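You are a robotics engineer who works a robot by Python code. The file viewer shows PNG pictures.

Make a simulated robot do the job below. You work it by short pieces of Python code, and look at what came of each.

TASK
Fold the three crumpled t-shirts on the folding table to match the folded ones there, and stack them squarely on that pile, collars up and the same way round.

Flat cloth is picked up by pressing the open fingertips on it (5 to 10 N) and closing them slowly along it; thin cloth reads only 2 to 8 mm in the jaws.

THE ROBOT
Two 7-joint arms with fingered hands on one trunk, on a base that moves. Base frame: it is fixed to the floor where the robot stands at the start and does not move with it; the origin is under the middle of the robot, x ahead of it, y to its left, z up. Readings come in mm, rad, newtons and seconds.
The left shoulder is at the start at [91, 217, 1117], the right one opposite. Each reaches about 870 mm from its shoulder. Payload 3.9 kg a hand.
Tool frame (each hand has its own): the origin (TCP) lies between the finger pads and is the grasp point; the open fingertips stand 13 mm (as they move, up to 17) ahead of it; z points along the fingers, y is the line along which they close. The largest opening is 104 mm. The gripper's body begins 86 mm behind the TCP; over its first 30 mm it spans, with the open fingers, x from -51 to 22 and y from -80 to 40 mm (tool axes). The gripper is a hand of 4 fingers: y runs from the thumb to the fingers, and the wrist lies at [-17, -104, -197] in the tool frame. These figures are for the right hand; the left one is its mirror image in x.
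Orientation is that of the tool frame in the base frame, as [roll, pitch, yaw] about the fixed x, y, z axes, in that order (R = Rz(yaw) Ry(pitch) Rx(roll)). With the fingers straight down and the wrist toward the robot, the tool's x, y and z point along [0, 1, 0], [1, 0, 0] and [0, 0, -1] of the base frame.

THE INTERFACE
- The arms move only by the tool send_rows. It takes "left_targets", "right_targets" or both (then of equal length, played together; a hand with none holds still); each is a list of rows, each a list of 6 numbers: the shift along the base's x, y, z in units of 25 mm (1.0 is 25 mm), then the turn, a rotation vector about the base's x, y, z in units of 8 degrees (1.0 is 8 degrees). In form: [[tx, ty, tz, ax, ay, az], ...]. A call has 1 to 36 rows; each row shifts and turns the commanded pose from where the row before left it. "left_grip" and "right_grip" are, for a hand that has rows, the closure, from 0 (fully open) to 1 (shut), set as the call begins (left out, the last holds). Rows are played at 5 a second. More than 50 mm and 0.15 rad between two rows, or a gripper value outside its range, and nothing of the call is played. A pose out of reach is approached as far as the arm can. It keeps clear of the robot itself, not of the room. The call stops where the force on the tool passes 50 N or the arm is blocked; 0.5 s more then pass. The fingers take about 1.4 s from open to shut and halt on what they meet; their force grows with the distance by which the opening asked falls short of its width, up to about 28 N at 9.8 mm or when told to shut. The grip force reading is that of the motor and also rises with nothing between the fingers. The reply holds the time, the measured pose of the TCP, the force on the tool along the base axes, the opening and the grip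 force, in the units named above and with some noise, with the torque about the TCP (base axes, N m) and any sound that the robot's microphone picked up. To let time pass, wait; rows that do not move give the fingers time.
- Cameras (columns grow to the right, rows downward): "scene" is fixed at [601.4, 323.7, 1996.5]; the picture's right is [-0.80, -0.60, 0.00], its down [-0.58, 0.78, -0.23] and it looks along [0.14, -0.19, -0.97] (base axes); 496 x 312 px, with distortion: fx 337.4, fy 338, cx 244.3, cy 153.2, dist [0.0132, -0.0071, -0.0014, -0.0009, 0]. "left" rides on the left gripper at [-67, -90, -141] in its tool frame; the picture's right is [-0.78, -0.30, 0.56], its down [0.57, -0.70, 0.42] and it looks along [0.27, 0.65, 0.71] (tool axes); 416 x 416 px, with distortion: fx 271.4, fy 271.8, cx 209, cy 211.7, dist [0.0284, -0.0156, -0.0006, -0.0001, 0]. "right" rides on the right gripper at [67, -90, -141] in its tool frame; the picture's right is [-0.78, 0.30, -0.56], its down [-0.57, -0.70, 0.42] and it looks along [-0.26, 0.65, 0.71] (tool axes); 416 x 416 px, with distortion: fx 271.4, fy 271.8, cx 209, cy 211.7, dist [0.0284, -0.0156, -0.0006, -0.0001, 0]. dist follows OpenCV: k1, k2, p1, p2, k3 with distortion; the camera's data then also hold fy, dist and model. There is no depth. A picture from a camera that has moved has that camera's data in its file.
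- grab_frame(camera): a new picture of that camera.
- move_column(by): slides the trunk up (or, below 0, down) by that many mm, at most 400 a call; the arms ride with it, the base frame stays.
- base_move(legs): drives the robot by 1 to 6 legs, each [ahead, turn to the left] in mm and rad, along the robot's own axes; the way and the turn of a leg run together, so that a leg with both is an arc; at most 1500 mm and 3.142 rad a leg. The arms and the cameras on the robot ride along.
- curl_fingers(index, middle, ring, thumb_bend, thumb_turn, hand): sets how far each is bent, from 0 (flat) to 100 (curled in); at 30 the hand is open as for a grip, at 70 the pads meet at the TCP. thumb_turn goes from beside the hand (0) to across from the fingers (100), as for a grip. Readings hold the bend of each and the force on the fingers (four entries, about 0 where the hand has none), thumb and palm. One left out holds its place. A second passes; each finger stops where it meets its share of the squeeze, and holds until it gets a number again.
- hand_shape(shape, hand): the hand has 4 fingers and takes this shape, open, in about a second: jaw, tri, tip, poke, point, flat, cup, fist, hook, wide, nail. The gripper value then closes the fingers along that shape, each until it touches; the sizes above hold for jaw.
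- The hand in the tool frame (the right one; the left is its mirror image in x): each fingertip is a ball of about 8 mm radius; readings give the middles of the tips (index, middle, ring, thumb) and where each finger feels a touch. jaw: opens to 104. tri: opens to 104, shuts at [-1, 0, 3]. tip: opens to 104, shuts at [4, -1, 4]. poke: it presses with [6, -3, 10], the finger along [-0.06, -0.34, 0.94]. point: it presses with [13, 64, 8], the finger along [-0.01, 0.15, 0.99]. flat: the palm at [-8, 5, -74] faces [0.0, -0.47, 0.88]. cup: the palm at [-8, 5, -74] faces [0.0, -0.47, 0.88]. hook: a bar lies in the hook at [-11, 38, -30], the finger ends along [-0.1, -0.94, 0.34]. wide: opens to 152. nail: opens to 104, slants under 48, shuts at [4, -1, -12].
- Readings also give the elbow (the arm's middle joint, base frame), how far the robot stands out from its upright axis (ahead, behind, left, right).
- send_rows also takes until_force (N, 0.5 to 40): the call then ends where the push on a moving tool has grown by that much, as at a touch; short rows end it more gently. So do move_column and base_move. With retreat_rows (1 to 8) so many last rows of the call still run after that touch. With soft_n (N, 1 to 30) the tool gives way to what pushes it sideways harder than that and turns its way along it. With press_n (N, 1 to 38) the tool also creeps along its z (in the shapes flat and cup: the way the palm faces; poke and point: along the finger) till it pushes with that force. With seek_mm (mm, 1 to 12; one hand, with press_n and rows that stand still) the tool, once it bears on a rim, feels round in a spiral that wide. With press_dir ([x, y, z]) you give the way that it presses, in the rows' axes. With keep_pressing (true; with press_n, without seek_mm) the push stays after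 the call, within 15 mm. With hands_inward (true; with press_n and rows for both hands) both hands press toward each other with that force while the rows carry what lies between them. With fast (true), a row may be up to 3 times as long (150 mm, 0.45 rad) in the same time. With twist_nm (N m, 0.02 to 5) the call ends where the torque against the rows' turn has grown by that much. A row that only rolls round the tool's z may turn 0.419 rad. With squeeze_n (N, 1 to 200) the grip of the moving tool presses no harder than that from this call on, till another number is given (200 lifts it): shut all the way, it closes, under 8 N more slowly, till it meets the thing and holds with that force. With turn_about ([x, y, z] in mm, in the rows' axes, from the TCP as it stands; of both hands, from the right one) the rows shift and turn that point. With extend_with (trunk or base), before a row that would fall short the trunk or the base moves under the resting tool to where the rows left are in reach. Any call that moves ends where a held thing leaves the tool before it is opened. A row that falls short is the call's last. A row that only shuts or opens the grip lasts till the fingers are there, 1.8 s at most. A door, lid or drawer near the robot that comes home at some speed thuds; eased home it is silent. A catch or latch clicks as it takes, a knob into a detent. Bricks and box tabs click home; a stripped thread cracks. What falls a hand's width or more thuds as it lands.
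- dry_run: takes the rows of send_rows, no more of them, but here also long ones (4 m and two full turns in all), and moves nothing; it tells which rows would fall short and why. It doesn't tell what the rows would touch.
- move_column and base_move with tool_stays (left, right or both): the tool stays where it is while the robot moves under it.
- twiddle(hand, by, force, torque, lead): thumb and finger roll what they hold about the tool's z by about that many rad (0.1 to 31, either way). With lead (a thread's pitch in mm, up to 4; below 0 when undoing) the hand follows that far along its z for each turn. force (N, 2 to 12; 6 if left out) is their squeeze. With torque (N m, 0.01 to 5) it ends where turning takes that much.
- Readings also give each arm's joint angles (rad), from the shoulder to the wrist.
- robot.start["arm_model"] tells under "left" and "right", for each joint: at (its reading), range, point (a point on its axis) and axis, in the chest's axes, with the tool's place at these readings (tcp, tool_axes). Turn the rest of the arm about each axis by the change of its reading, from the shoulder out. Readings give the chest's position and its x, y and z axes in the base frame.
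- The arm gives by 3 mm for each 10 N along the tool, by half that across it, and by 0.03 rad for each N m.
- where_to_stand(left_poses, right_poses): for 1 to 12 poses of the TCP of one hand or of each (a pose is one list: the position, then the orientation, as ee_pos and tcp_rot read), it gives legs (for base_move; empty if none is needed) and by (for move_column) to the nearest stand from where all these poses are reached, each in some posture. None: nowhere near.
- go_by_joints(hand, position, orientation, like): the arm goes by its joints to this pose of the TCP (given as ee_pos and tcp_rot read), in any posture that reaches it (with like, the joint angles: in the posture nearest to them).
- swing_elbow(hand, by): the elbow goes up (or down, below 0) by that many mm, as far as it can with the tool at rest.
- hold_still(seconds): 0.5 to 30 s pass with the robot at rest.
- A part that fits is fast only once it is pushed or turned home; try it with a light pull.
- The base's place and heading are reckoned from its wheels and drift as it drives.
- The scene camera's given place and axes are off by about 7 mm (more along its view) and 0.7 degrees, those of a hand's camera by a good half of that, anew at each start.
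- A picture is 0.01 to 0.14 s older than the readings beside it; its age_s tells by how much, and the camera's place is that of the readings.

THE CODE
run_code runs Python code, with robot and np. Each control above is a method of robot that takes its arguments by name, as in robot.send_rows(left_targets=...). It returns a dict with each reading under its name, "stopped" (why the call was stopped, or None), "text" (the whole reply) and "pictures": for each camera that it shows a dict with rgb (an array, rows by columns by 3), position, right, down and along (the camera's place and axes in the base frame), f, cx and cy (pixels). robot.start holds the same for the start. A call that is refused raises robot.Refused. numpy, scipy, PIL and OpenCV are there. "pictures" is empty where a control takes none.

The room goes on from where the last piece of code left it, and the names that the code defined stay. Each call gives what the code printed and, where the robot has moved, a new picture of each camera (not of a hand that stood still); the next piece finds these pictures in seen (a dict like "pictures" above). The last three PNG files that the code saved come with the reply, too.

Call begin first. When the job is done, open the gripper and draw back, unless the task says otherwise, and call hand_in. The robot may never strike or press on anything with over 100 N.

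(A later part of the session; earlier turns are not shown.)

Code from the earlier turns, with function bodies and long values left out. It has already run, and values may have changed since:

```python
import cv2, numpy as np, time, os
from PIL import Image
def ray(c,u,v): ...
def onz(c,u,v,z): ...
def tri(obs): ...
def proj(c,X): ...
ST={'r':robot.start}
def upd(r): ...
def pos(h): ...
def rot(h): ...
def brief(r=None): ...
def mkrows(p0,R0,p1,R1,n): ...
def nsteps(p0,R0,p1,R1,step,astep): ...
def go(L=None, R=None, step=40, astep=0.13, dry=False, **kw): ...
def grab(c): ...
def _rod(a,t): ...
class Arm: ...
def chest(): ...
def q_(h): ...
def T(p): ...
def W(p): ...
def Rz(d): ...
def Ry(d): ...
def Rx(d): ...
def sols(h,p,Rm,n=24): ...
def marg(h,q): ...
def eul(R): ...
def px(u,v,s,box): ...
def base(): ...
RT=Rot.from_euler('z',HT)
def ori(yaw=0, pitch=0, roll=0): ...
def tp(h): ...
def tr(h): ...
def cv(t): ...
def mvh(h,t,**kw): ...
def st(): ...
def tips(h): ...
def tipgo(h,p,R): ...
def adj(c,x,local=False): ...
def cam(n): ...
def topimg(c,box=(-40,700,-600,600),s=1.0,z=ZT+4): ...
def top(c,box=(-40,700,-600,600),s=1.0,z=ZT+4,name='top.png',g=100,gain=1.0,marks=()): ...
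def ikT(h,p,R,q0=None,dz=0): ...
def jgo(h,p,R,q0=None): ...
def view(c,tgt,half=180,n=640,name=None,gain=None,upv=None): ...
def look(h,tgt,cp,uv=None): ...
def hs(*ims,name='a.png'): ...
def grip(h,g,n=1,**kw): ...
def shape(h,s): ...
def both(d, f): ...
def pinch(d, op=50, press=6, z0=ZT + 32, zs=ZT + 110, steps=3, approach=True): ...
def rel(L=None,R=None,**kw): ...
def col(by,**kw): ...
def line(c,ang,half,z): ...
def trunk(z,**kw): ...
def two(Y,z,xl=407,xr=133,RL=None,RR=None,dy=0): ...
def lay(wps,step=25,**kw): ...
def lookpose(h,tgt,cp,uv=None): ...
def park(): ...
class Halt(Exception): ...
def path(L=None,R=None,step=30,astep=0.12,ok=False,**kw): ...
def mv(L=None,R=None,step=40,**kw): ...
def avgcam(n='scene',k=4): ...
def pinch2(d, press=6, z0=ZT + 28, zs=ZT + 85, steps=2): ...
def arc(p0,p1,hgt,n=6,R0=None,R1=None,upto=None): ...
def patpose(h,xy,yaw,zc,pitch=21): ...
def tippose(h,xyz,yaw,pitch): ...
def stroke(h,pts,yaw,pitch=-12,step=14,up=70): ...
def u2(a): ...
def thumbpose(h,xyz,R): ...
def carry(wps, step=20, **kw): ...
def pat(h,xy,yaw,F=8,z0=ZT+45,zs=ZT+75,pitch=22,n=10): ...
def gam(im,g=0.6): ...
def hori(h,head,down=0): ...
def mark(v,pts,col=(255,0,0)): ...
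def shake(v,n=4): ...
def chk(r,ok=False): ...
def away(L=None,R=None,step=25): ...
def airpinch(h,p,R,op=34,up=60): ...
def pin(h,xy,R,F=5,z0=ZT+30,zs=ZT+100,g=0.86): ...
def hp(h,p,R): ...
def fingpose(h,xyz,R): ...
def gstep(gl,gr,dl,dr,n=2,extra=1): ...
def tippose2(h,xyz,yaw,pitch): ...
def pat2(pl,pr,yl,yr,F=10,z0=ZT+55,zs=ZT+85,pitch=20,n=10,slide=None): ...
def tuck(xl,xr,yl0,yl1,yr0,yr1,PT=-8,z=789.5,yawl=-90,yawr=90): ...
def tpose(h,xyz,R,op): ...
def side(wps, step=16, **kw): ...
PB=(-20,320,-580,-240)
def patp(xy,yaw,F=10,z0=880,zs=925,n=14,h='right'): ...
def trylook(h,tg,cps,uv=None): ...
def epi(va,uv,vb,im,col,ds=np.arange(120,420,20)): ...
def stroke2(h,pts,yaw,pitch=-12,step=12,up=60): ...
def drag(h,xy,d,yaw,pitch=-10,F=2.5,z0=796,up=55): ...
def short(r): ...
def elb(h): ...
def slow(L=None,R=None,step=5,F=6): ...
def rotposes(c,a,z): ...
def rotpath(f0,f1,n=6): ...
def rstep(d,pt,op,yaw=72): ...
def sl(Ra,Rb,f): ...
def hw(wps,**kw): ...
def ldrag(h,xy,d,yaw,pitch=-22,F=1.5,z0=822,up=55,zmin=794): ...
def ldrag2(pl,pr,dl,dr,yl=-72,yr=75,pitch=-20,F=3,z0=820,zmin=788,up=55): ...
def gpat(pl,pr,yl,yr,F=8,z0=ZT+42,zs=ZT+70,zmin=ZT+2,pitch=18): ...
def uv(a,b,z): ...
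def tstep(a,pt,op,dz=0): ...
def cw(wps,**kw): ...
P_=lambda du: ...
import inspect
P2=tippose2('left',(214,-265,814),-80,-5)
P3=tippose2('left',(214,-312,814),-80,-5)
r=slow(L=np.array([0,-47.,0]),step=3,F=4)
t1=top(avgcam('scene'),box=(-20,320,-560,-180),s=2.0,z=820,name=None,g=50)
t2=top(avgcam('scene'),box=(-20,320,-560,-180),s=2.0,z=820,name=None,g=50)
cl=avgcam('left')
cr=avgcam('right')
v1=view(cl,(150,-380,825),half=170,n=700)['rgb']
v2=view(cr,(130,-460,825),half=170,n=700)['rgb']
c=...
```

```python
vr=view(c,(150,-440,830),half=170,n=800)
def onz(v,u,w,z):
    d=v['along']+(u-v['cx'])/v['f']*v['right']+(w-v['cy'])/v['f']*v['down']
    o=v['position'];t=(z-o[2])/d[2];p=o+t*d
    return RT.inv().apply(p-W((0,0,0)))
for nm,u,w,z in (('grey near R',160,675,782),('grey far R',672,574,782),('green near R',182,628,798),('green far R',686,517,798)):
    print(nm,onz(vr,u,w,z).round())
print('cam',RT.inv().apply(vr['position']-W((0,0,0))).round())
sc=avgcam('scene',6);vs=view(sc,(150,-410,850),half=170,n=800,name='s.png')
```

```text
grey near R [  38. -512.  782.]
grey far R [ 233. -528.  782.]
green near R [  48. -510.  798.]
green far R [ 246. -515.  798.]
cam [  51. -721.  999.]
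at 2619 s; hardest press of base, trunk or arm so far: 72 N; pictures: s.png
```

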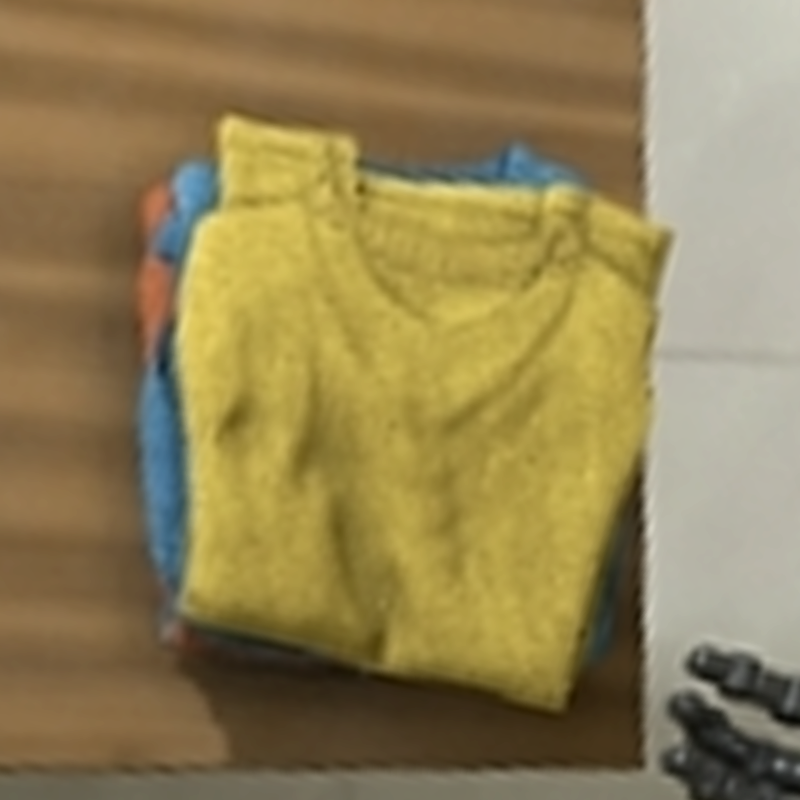

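```python
t3=top(sc,box=PB,s=2.2,z=860,name='top.png',g=50)
cl=avgcam('left');vl=view(cl,(150,-400,835),half=170,n=800,name='l.png')
print(tips('right').round())
```

```text
[[ 3.900e+01 -5.310e+02  9.040e+02]
 [ 2.100e+01 -5.190e+02  9.110e+02]
 [-1.000e+00 -5.120e+02  9.200e+02]
 [ 6.100e+01 -5.620e+02  1.015e+03]]
at 2619 s; hardest press of base, trunk or arm so far: 72 N; pictures: top.png, l.png
```

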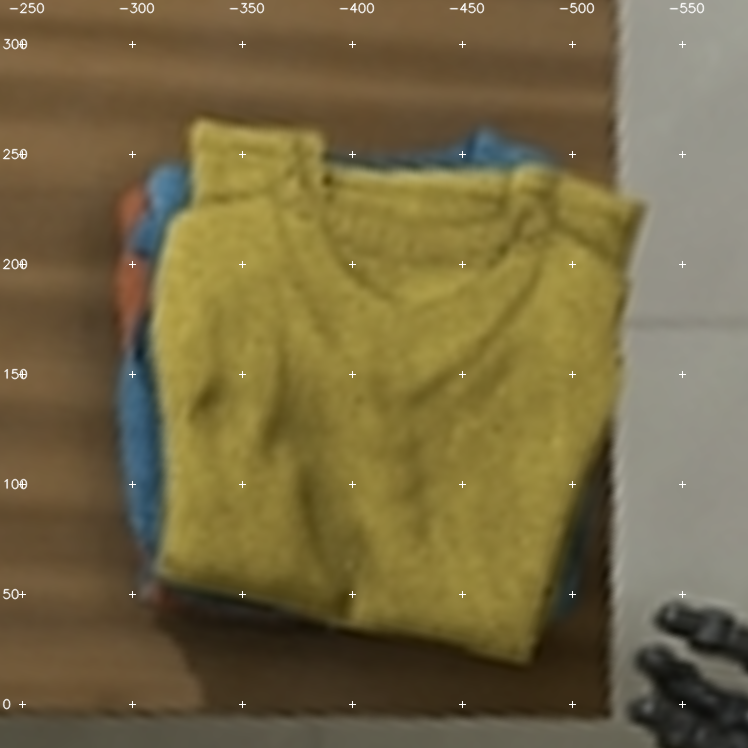

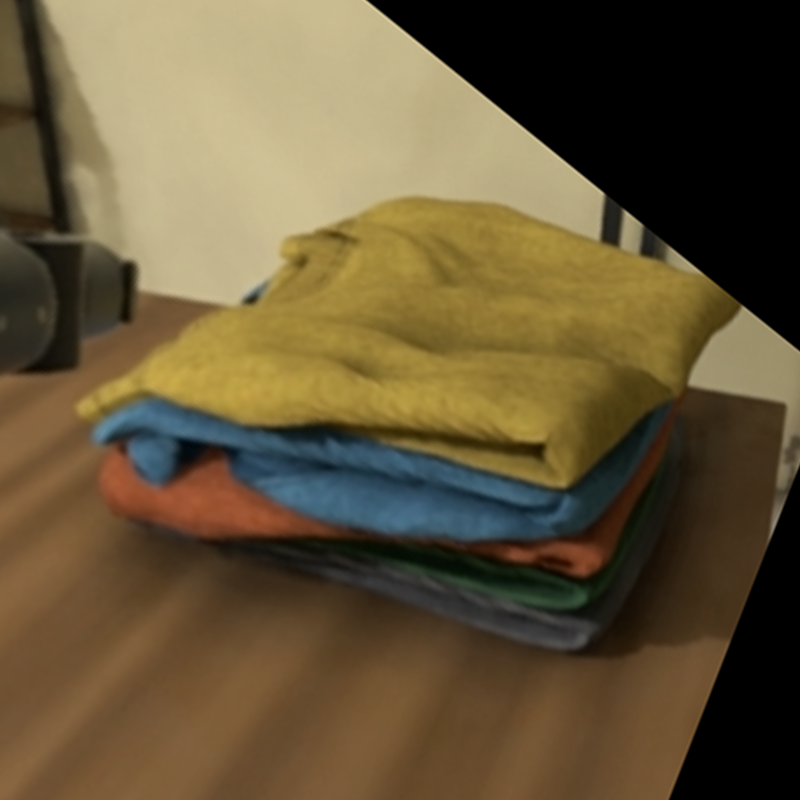

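```python
for o in ([(vs,565,712),(vl,738,305)],[(vs,672,232),(vr,690,420)],[(vs,185,615),(vl,556,486)],[(vs,228,118),(vl,80,408)]):
    p,e=tri(o);print(p.round(),np.round(e,1))
away(R=np.array([-60.,-70,90]))
st()
cr=avgcam('right');vr2=view(cr,(130,-450,840),half=190,n=800,name='r.png')
```

```text
[269. -12. 867.] [2.5 2.5]
[ 384. -189.  858.] [2.5 2.5]
[411.  85. 867.] [2.9 2.9]
[547. -73. 839.] [1.3 1.3]
  left [ 128. -106.  923.] F [-0.2 -0.1 -0.4] w 96.1 gf 0.1 q [ 1.8  0.7 -2.2  1.7 -0.4 -0.1  2.4]
  right [ -19. -614. 1049.] F [ 0.3  0.4 -0.4] w 98.4 gf 0.0 q [ 0.4  1.6 -0.8  0.6  2.8 -2.   1.5]
at 2621 s; hardest press of base, trunk or arm so far: 72 N; pictures: scene, right, r.png
```

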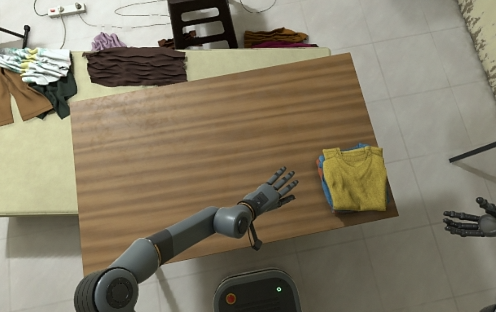

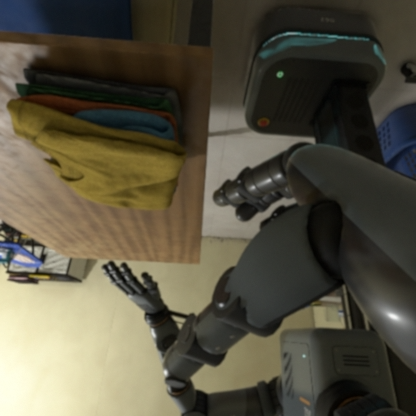

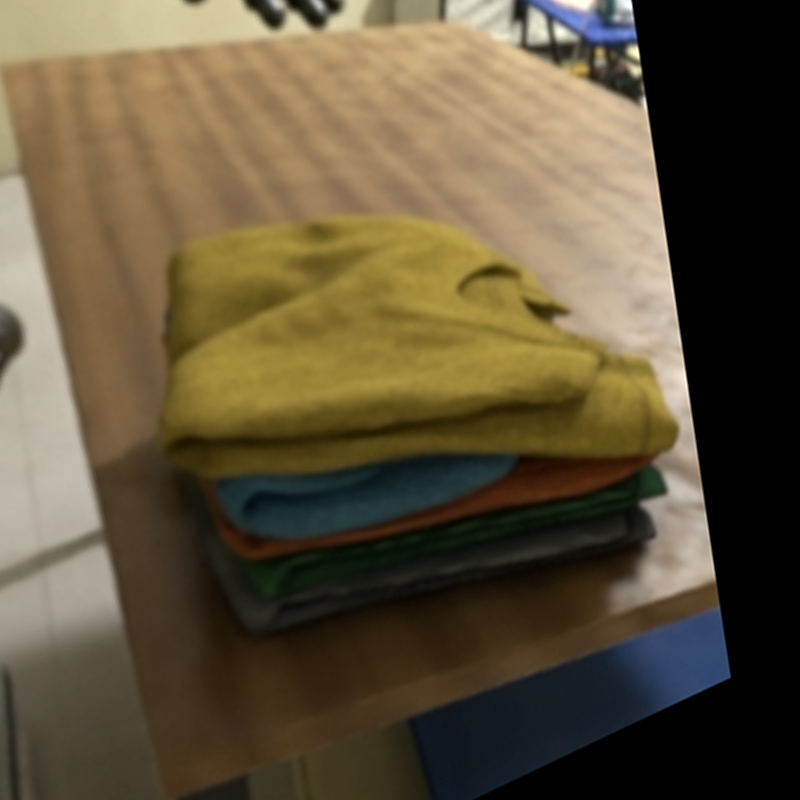

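```python
TT=lambda p:RT.inv().apply(np.array(p)-W((0,0,0)))
for nm,o in (('nearR',[(vs,565,712),(vl,738,305),(vr2,162,442)]),('farR',[(vs,672,232),(vr2,678,440)]),('nearL',[(vs,185,615),(vl,556,440),(vr2,172,250)]),('farL',[(vs,228,118),(vl,80,408)]),('blue nearR',[(vs,600,660),(vr2,218,492)])):
    p,e=tri(o);print(nm,TT(p).round(),np.round(e,1))
for nm,u,w,z in (('grey near R',258,633,782),('grey far R',654,537,782),('green near R',272,595,798),('green far R',665,493,798)):
    print(nm,onz(vr2,u,w,z).round())
print(elb('right').round())
P0=(np.array([-120.,-560,1040]),ori(0,10))
q,e=ikT('right',*P0,np.array([-0.6,0.9,0.8,2.1,1.5,-0.9,-0.4]));print(q.round(2),e)
```

```text
nearR [  19. -478.  867.] [1.2 3.9 2.8]
farR [ 227. -537.  849.] [2.4 2.4]
nearL [  59. -312.  876.] [3.3 8.4 6.8]
farL [ 267. -338.  839.] [1.3 1.3]
blue nearR [  36. -500.  853.] [4. 4.]
grey near R [  39. -512.  782.]
grey far R [ 231. -527.  782.]
green near R [  47. -509.  798.]
green far R [ 241. -516.  798.]
[ 145. -508.   -1.]
[-0.3   0.4   1.17  2.31  1.2  -1.74 -0.43] 0.01601192338186473
at 2621 s; hardest press of base, trunk or arm so far: 72 N; pictures: none, as the robot has not moved
```

```python
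away(R=np.array([-30.,0,60]))
P0=(np.array([-40.,-600,1110]),ori(5,15))
jgo('right',*P0,np.array([-0.6,0.9,0.8,2.1,1.5,-0.9,-0.4]))
shape('right','flat')
st();print(elb('right').round())
A=tippose2('right',(-30,-450,930),0,0);B=tippose2('right',(-10,-450,869),0,0);C=tippose2('right',(40,-465,869),0,0)
print(A[0].round(),B[0].round(),C[0].round())
path(R=[A,B,C],dry=True)
for P in (A,B,C):
    q,e=ikT('right',*P);print(q.round(2),round(e,1))
```

```text
! right hand out of reach, approached as far as the arm can: row 3 (row 3: joint 5, 6 at its end (1 is at the shoulder); short by 12.0 mm and 0.0 rad)
  left [ 129. -108.  921.] F [-0.6  0.4 -0.7] w 96.1 gf 0.0 q [ 1.8  0.7 -2.2  1.7 -0.4 -0.1  2.4]
  right [ -40. -601. 1109.] F [-0.2 -0.3  0.6] w 96.1 gf 0.1 q [-0.5  0.9  1.1  2.   1.5 -1.3 -0.3]
[ -44. -459. -133.]
[-133. -438.  912.] [-113. -438.  852.] [ -63. -453.  852.]
15 ['right hand would fall short: row 9, 10 (row 9: joint 1, 4 at its end (1 is at the shoulder); short by 10.0 mm and 0.017 rad; another posture of the arm reaches the last pose; with extend_with the robot looks for a place from which the rows are in reach)']
[-0.86  0.29  0.56  2.43  0.88 -1.23 -0.26] 101.9
[-0.88  0.45  0.37  2.4   0.78 -0.98 -0.17] 0.0
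[-0.73  0.6   0.33  2.29  0.77 -0.98 -0.06] 0.0
at 2626 s; hardest press of base, trunk or arm so far: 72 N; pictures: scene, right
```

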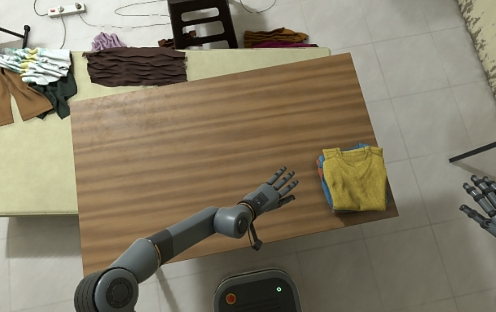

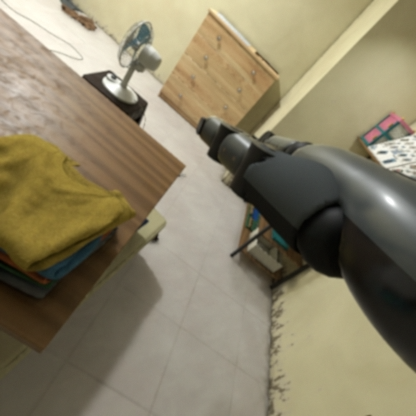

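```python
for yaw,pit in ((20,0),(30,-5),(40,-5),(30,-20),(40,-20)):
    A=tippose2('right',(-15,-500,960),yaw,pit);B=tippose2('right',(-15,-445,868),yaw,pit);C=tippose2('right',(35,-458,868),yaw,pit)
    print(yaw,pit,(B[0]+B[1].apply(np.array(ST['r']['right_fingertips']))).round().tolist())
    path(R=[A,B,C],dry=True)
    print([ikT('right',*P)[0].round(2).tolist() for P in (B,C)])
```

```text
20 0 [[-35.0, -423.0, 871.0], [-15.0, -445.0, 868.0], [-14.0, -473.0, 871.0], [-85.0, -405.0, 895.0]]
13 ['every row is in reach']
[[-0.75, 0.48, 0.56, 2.25, 1.18, -1.2, -0.69], [-0.64, 0.64, 0.48, 2.13, 1.18, -1.14, -0.6]]
30 -5 [[-39.0, -427.0, 872.0], [-15.0, -445.0, 868.0], [-9.0, -472.0, 872.0], [-88.0, -416.0, 899.0]]
13 ['every row is in reach']
[[-0.64, 0.57, 0.59, 2.17, 1.23, -1.38, -0.8], [-0.53, 0.71, 0.51, 2.04, 1.25, -1.32, -0.74]]
40 -5 [[-41.0, -431.0, 872.0], [-15.0, -445.0, 868.0], [-4.0, -470.0, 872.0], [-92.0, -429.0, 899.0]]
12 ['every row is in reach']
[[-0.57, 0.64, 0.6, 2.05, 1.33, -1.46, -0.97], [-0.46, 0.79, 0.5, 1.92, 1.36, -1.39, -0.93]]
30 -20 [[-37.0, -426.0, 875.0], [-15.0, -445.0, 868.0], [-8.0, -471.0, 874.0], [-80.0, -411.0, 911.0]]
13 ['every row is in reach']
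[[-0.53, 0.65, 0.52, 2.22, 1.03, -1.62, -0.6], [-0.42, 0.82, 0.42, 2.08, 1.09, -1.55, -0.53]]
40 -20 [[-40.0, -430.0, 875.0], [-15.0, -445.0, 868.0], [-3.0, -470.0, 874.0], [-85.0, -423.0, 911.0]]
14 ['every row is in reach']
[[-0.49, 0.71, 0.52, 2.14, 1.11, -1.65, -0.77], [-0.38, 0.88, 0.41, 1.99, 1.18, -1.55, -0.72]]
at 2626 s; hardest press of base, trunk or arm so far: 72 N; pictures: scene
```

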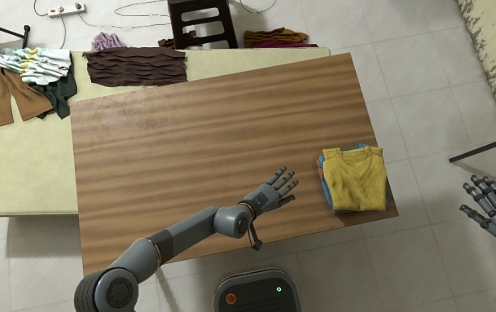

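```python
A=tippose2('right',(-18,-480,970),25,-5);B=tippose2('right',(-18,-438,867),25,-5)
mv(R=A);print(elb('right').round());mv(R=B,step=15);print(elb('right').round());st();print(tips('right').round())
def chk3(tg=(60,-440,850),half=130):
    sc=avgcam('scene');t=top(sc,box=(-60,300,-580,-250),s=2.0,z=860,name='top.png',g=50)
    a=view(avgcam('left'),tg,half=half,n=700);b=view(avgcam('right'),tg,half=half,n=700)
    Image.fromarray(np.hstack([a['rgb'],b['rgb']])).save('lr.png');return sc,a,b
_=chk3()
```

```text
[-104. -418. -136.]
[-116. -392. -163.]
  left [ 129. -108.  921.] F [ 0.2  0.5 -0.6] w 96.1 gf 0.1 q [ 1.8  0.7 -2.2  1.7 -0.4 -0.1  2.4]
  right [-120. -470.  859.] F [-1.  -0.1 -0.3] w 0.0 gf 0.1 q [-0.8  0.6  0.5  2.2  1.2 -1.2 -0.7]
[[ -41. -416.  872.]
 [ -18. -435.  869.]
 [ -14. -463.  874.]
 [ -82. -407.  901.]]
at 2630 s; hardest press of base, trunk or arm so far: 72 N; pictures: scene, right, top.png, lr.png
```

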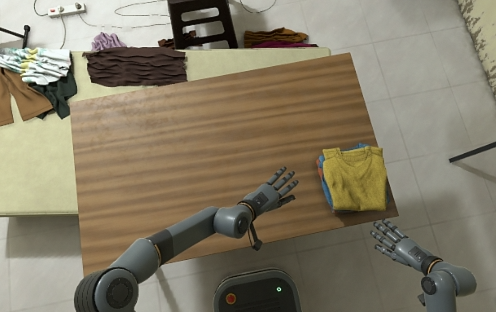

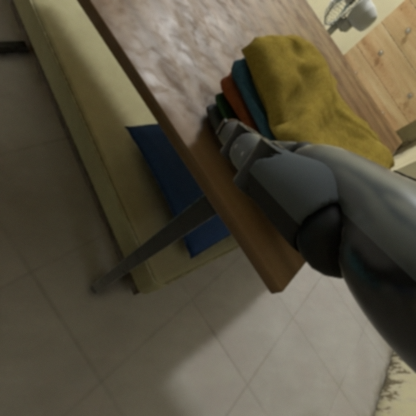

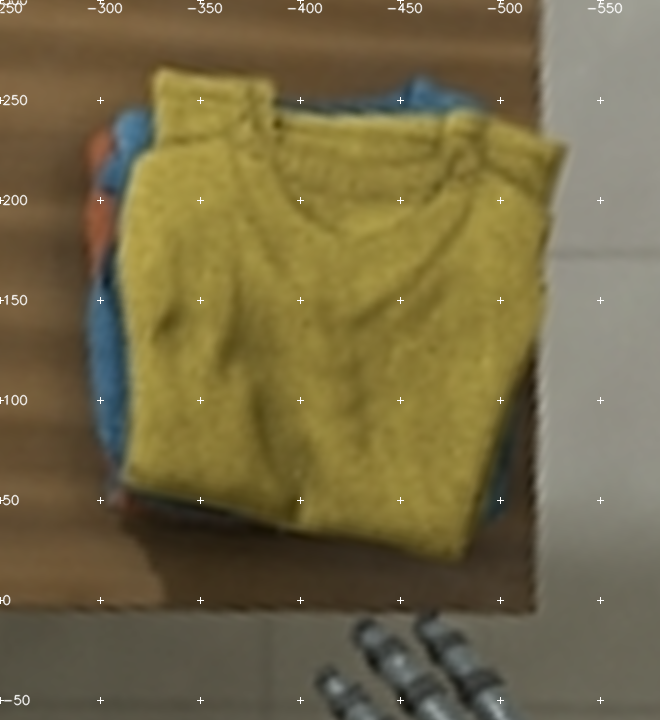

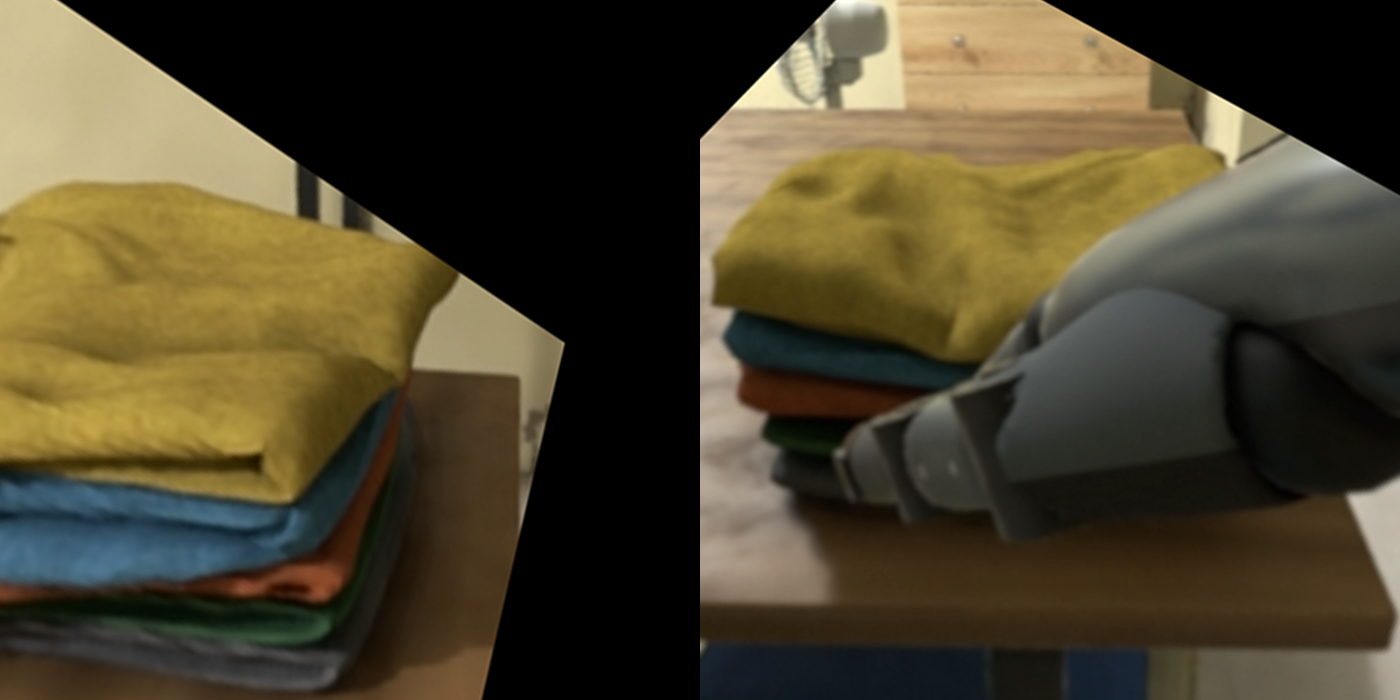

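```python
mv(L=(np.array([100.,-120,925]),ori(-80,10)),step=20)
slow(R=np.array([24.,0,-8]),step=4,F=4)
print(tips('right').round())
_=chk3((40,-440,855),110)
```

```text
[[ -15. -415.  864.]
 [   7. -435.  862.]
 [  12. -463.  867.]
 [ -57. -407.  894.]]
at 2633 s; hardest press of base, trunk or arm so far: 72 N; pictures: scene, right, left, top.png, lr.png
```

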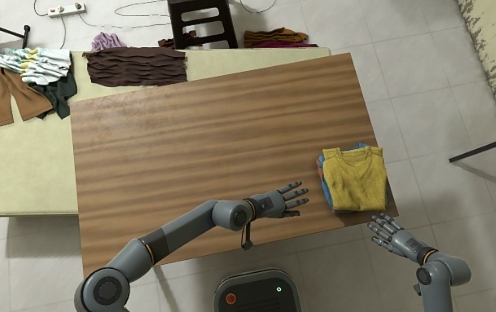

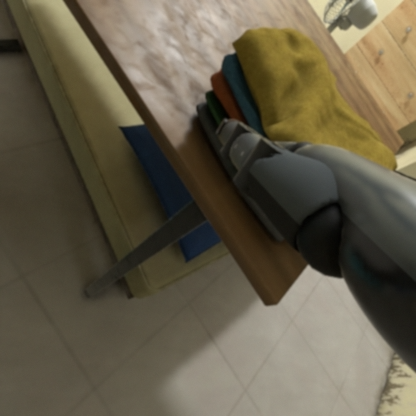

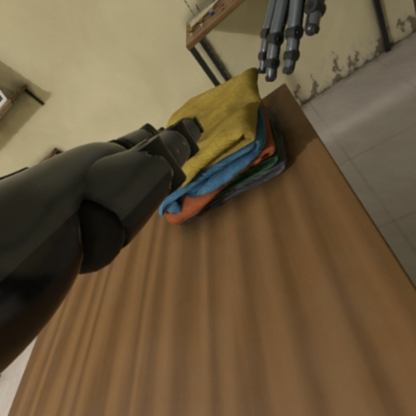

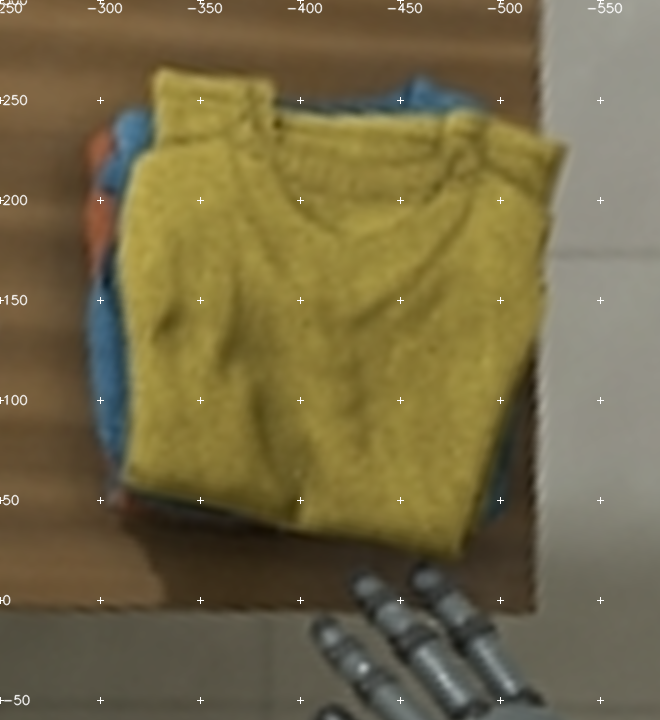

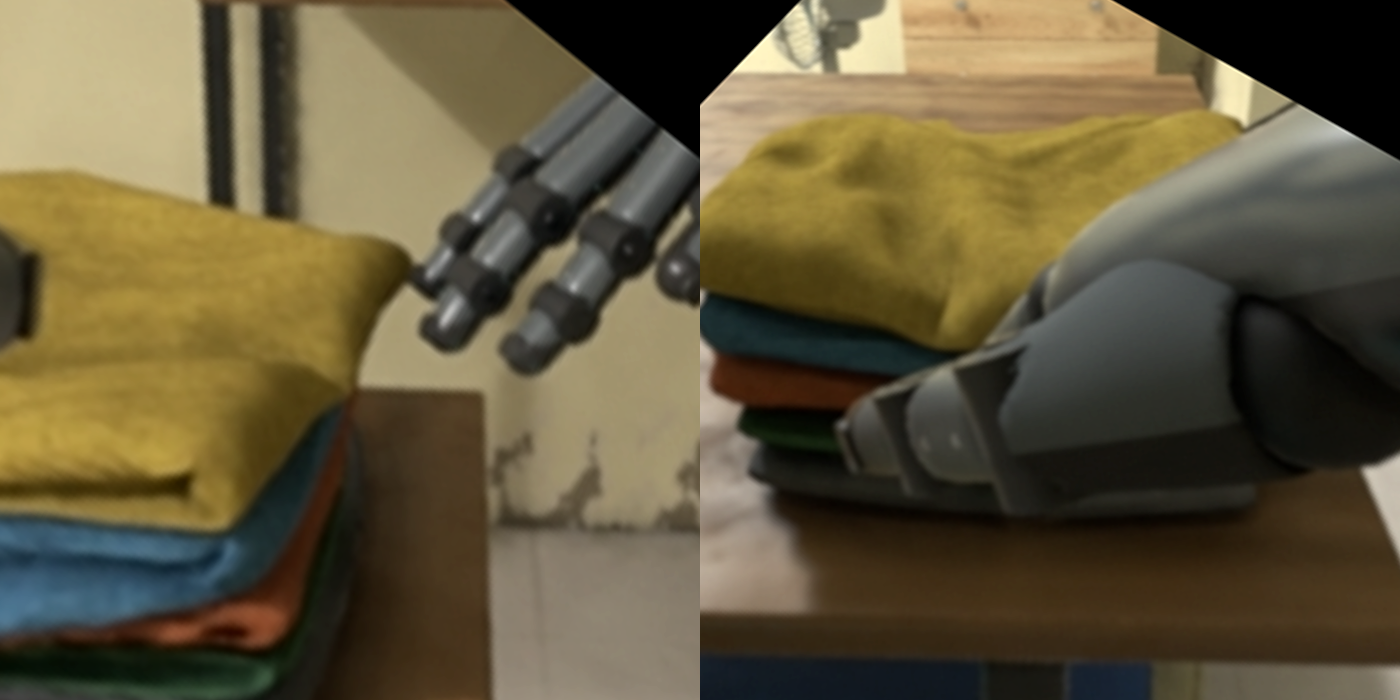

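```python
r=slow(R=np.array([8.,0,-2]),step=3,F=4)
r=slow(R=np.array([22.,-12,-2]),step=3,F=4);print(r['stopped'],r['right_ft_force'])
print(tips('right').round())
_=chk3((40,-440,855),110)
```

```text
None [-0.6, -0.3, 0.0]
[[  12. -428.  860.]
 [  36. -447.  857.]
 [  41. -475.  863.]
 [ -28. -420.  890.]]
at 2636 s; hardest press of base, trunk or arm so far: 72 N; pictures: scene, right, top.png, lr.png
```

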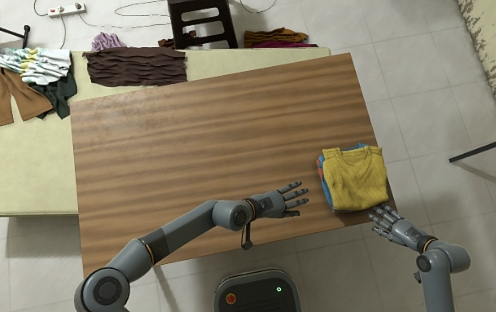

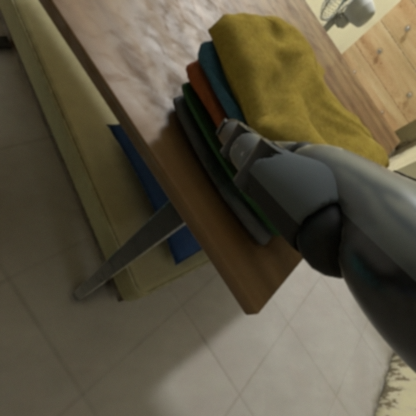

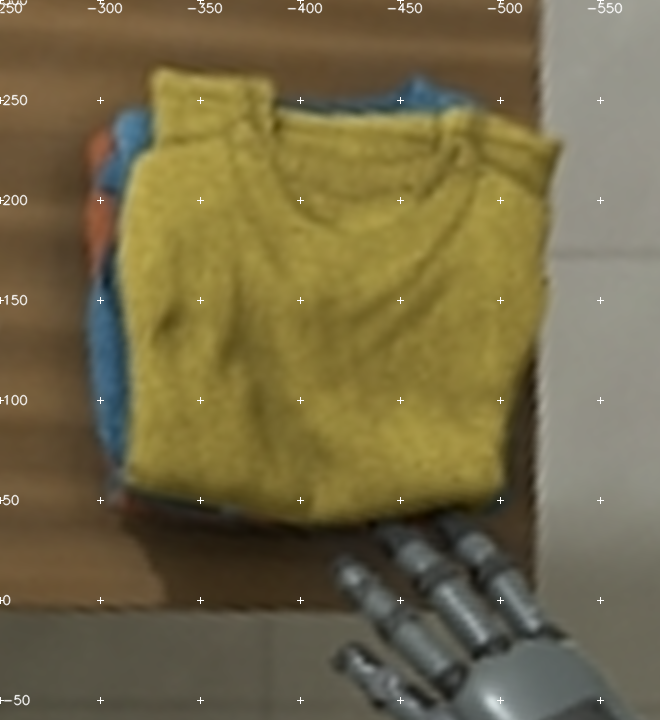

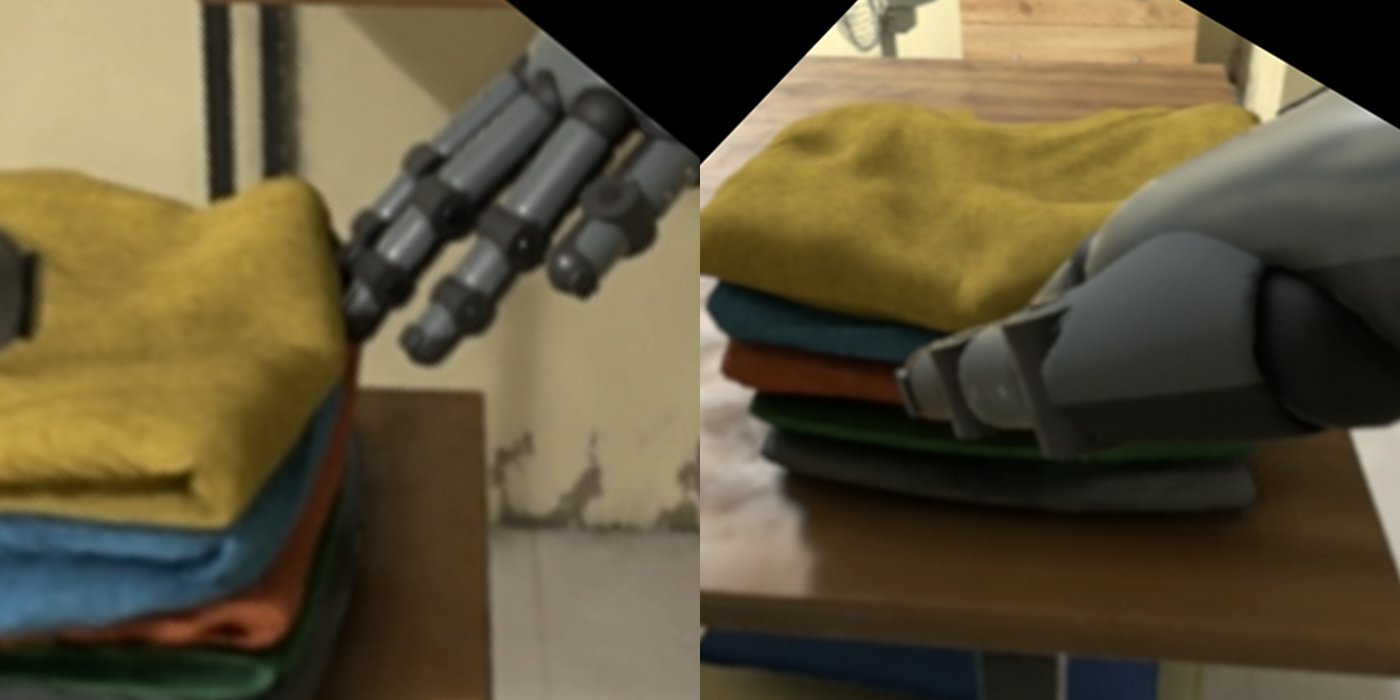

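```python
r=slow(R=np.array([-45.,0,0]),step=4,F=5)
_=chk3((40,-440,855),110)
import types
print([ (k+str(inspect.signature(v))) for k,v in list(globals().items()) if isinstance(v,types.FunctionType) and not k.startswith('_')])
```

```text
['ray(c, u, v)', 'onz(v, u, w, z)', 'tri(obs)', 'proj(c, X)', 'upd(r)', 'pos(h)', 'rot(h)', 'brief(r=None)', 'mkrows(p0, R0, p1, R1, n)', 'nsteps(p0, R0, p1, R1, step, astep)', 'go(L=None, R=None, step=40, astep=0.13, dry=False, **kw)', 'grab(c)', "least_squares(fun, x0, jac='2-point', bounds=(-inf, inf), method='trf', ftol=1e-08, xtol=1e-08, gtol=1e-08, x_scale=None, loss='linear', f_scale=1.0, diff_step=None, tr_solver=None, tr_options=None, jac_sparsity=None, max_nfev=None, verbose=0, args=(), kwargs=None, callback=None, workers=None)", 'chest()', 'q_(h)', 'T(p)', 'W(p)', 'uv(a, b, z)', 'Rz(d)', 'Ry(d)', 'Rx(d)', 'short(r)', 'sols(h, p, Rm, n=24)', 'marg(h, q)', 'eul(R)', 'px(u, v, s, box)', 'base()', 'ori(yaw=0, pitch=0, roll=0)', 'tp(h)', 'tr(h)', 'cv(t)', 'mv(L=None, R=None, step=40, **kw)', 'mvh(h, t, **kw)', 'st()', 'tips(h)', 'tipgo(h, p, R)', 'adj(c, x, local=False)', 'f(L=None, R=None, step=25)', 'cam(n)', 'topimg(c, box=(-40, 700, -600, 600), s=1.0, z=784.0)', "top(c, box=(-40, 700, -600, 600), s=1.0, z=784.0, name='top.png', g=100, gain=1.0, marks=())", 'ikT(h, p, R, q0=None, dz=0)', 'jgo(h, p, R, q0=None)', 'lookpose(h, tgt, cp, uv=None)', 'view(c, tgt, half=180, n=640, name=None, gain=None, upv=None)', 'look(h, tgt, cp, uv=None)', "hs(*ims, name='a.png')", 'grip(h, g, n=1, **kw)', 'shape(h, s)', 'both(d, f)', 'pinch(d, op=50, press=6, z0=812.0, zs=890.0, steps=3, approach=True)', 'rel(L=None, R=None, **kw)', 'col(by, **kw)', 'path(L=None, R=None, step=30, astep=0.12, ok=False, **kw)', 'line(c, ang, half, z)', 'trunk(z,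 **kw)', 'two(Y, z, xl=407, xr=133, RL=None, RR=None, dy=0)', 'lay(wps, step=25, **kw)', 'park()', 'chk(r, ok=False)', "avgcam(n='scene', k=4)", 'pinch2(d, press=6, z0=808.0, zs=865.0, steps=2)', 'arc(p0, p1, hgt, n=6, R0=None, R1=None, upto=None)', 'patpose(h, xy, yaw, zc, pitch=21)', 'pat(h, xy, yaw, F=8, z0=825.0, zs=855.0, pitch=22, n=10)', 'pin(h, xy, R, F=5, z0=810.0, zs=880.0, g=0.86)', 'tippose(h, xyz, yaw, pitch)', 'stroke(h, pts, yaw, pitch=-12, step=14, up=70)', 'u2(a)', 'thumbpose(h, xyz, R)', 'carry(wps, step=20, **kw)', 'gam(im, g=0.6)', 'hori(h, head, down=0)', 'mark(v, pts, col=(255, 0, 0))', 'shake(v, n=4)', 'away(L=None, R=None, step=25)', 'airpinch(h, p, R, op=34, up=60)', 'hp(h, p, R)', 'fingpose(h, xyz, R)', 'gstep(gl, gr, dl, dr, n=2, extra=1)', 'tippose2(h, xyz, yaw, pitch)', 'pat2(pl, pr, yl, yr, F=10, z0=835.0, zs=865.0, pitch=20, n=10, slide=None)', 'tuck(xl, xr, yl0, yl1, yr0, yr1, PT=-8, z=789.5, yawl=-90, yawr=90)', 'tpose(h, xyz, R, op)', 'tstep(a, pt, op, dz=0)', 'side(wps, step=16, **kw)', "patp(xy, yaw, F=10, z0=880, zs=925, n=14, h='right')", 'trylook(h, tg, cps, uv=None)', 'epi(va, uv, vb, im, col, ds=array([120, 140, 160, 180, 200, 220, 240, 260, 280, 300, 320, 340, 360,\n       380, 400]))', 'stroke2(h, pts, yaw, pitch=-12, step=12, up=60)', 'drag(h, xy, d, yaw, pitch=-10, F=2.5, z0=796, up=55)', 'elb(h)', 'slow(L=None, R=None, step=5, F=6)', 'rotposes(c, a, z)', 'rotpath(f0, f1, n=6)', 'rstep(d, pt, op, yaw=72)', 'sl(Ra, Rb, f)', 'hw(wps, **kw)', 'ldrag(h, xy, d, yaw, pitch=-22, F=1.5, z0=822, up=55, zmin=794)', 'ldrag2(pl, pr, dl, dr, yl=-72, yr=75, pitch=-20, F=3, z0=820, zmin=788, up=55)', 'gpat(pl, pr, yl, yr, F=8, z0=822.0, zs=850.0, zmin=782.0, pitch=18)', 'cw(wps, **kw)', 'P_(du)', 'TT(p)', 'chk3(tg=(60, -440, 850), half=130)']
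at 2639 s; hardest press of base, trunk or arm so far: 72 N; pictures: scene, right, top.png, lr.png
```

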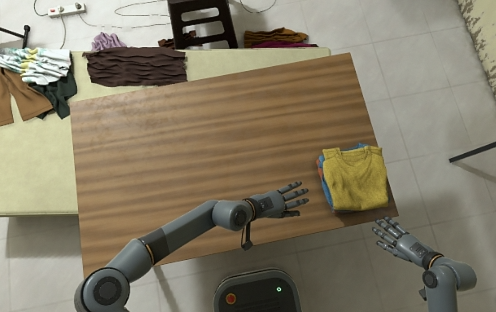

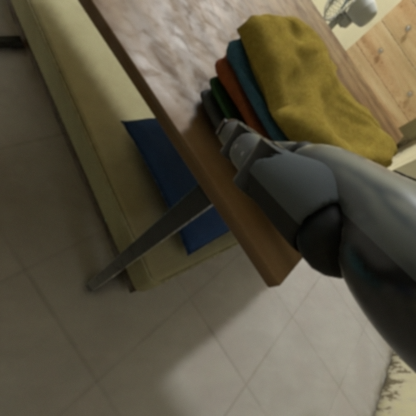

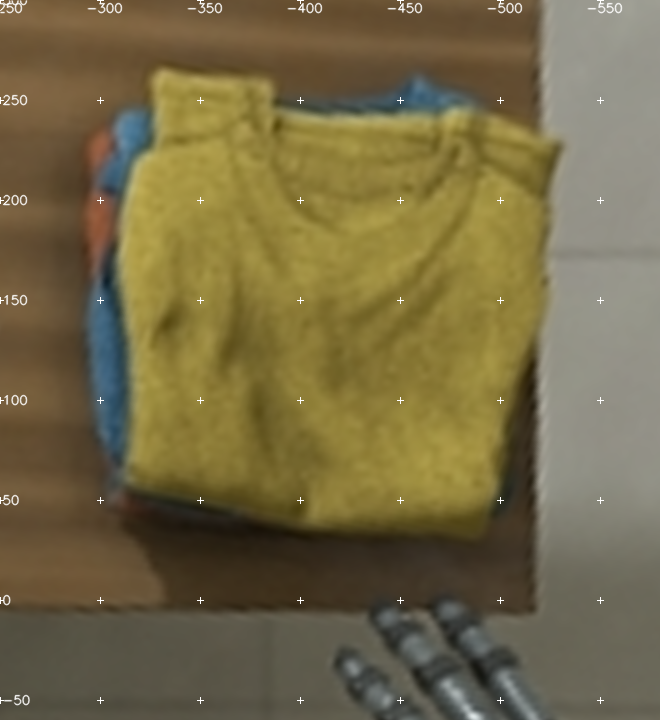

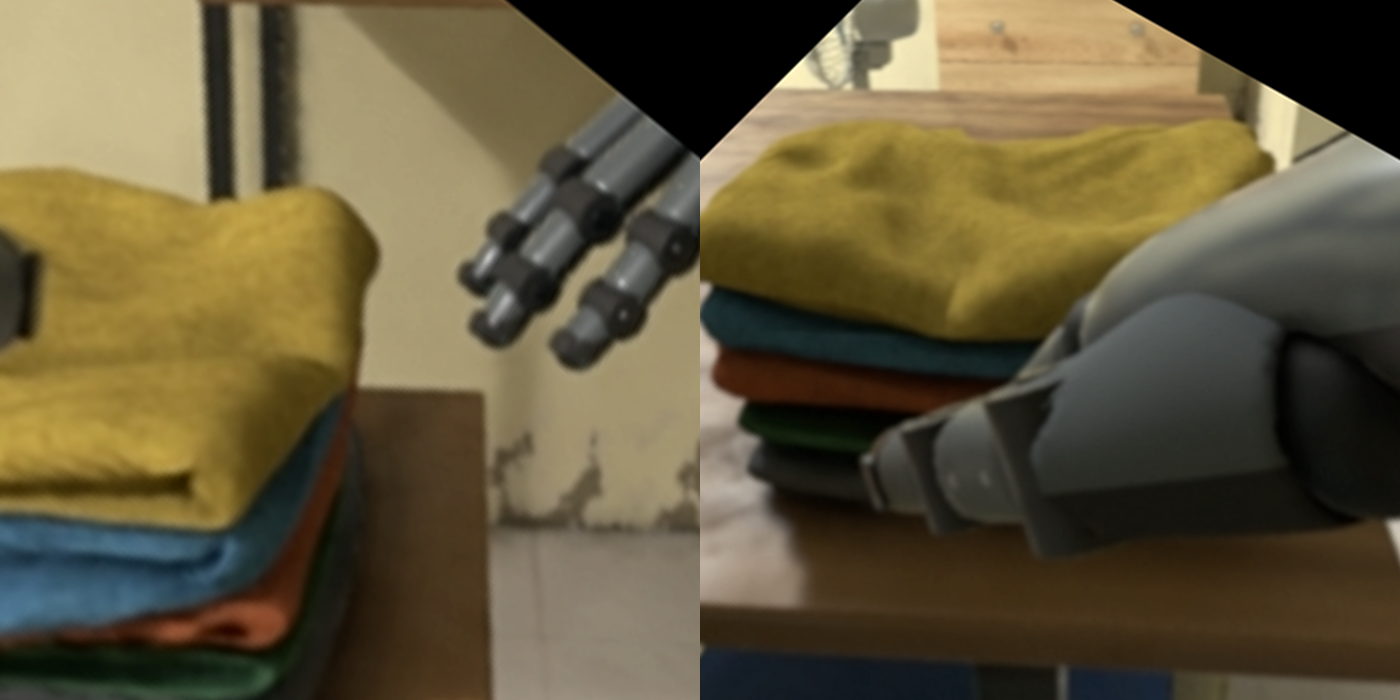

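```python
away(R=np.array([-5.,-30,100]))
A=tippose2('right',(160,-488,945),45,-15);B=tippose2('right',(160,-488,850),45,-15);C=tippose2('right',(195,-470,850),45,-15)
path(R=[A,B,C],dry=True)
mv(R=A);mv(R=tippose2('right',(160,-488,903),45,-15),step=14)
print(tips('right').round(),elb('right').round())
r=slow(R=np.array([0,0,-55.]),step=2,F=1.8);print(r['stopped'],tips('right').round(),r['right_ft_force'])
_=chk3((150,-440,860),150)
```

```text
13 ['every row is in reach']
[[ 132. -476.  908.]
 [ 160. -488.  903.]
 [ 174. -512.  909.]
 [  95. -479.  943.]] [ 117. -490. -108.]
  ! stopped in row 24 (right hand): the force on the tool changed by as much as was asked; the commanded pose now lies on the row's line, as far along as the tool got
stopped in row 24 (right hand): the force on the tool changed by as much as was asked; the commanded pose now lies on the row's line, as far along as the tool got [[ 132. -477.  866.]
 [ 160. -487.  862.]
 [ 175. -511.  868.]
 [  95. -478.  901.]] [-0.2, -0.3, 1.9]
at 2650 s; hardest press of base, trunk or arm so far: 72 N; pictures: scene, right, top.png, lr.png
```

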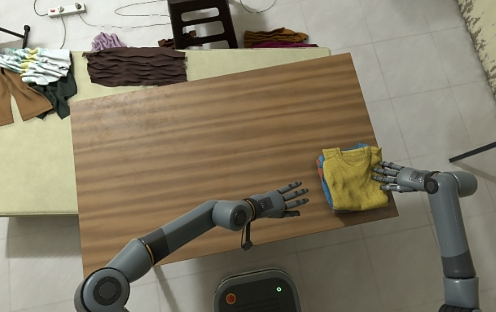

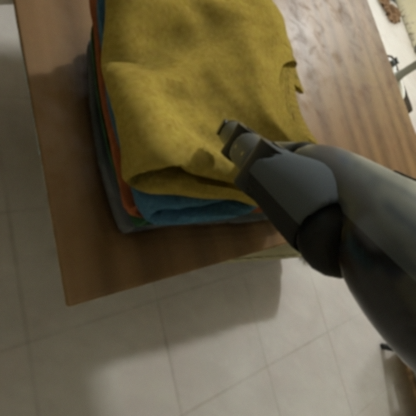

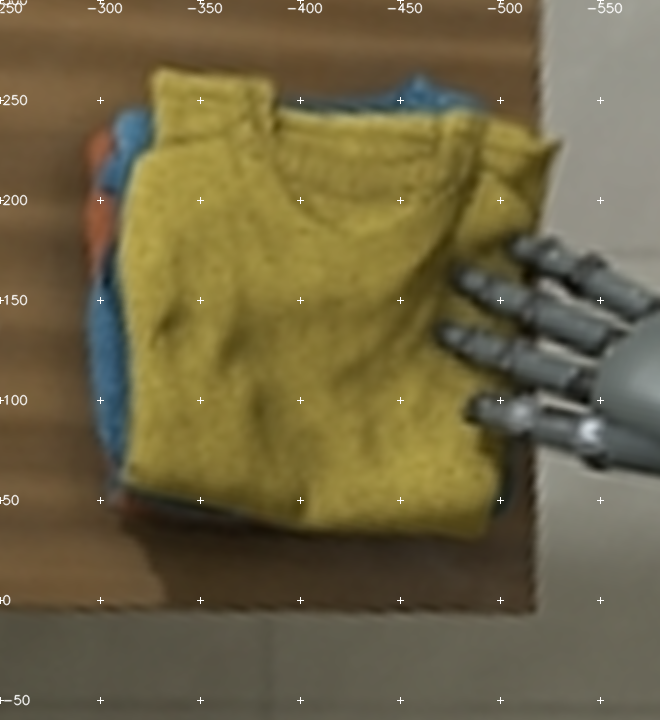

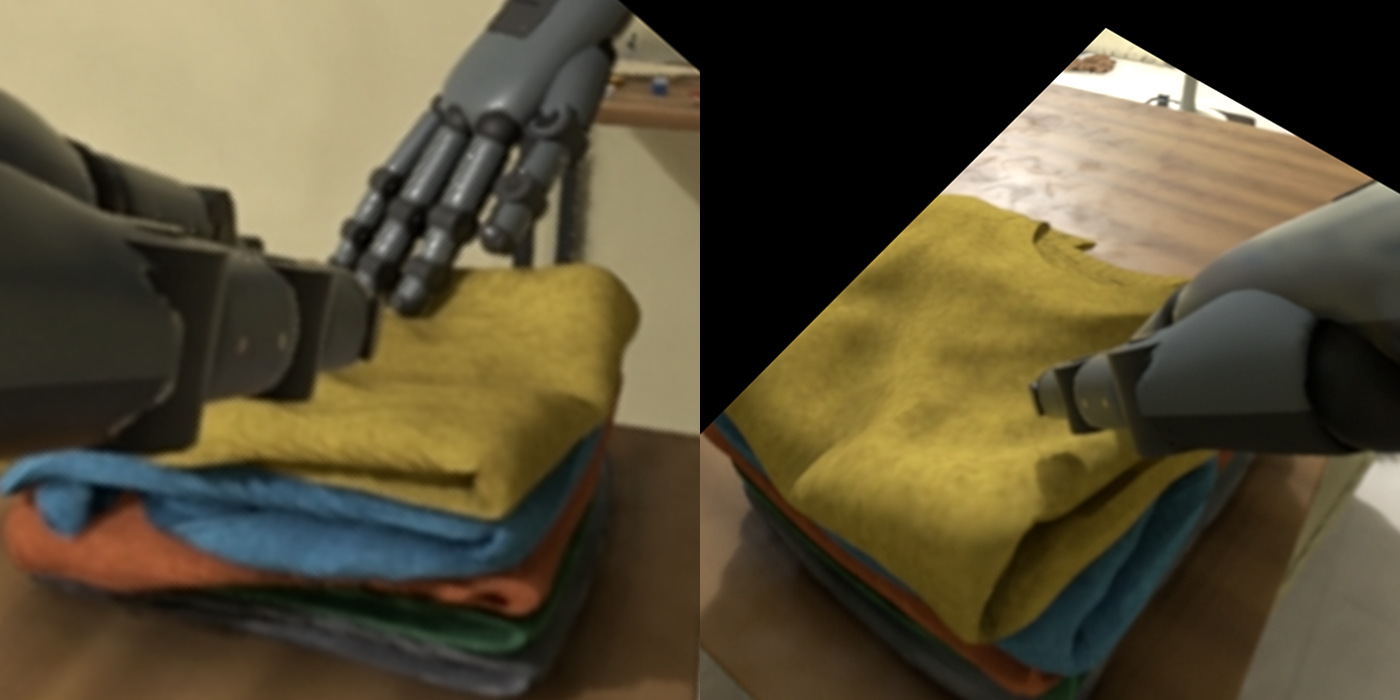

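```python
rel(R=[28,12,-1],step=3);print(ST['r']['right_ft_force'])
_=chk3((150,-440,860),150)
```

```text
[-0.6, 0.2, 2.4]
at 2653 s; hardest press of base, trunk or arm so far: 72 N; pictures: scene, right, top.png, lr.png
```

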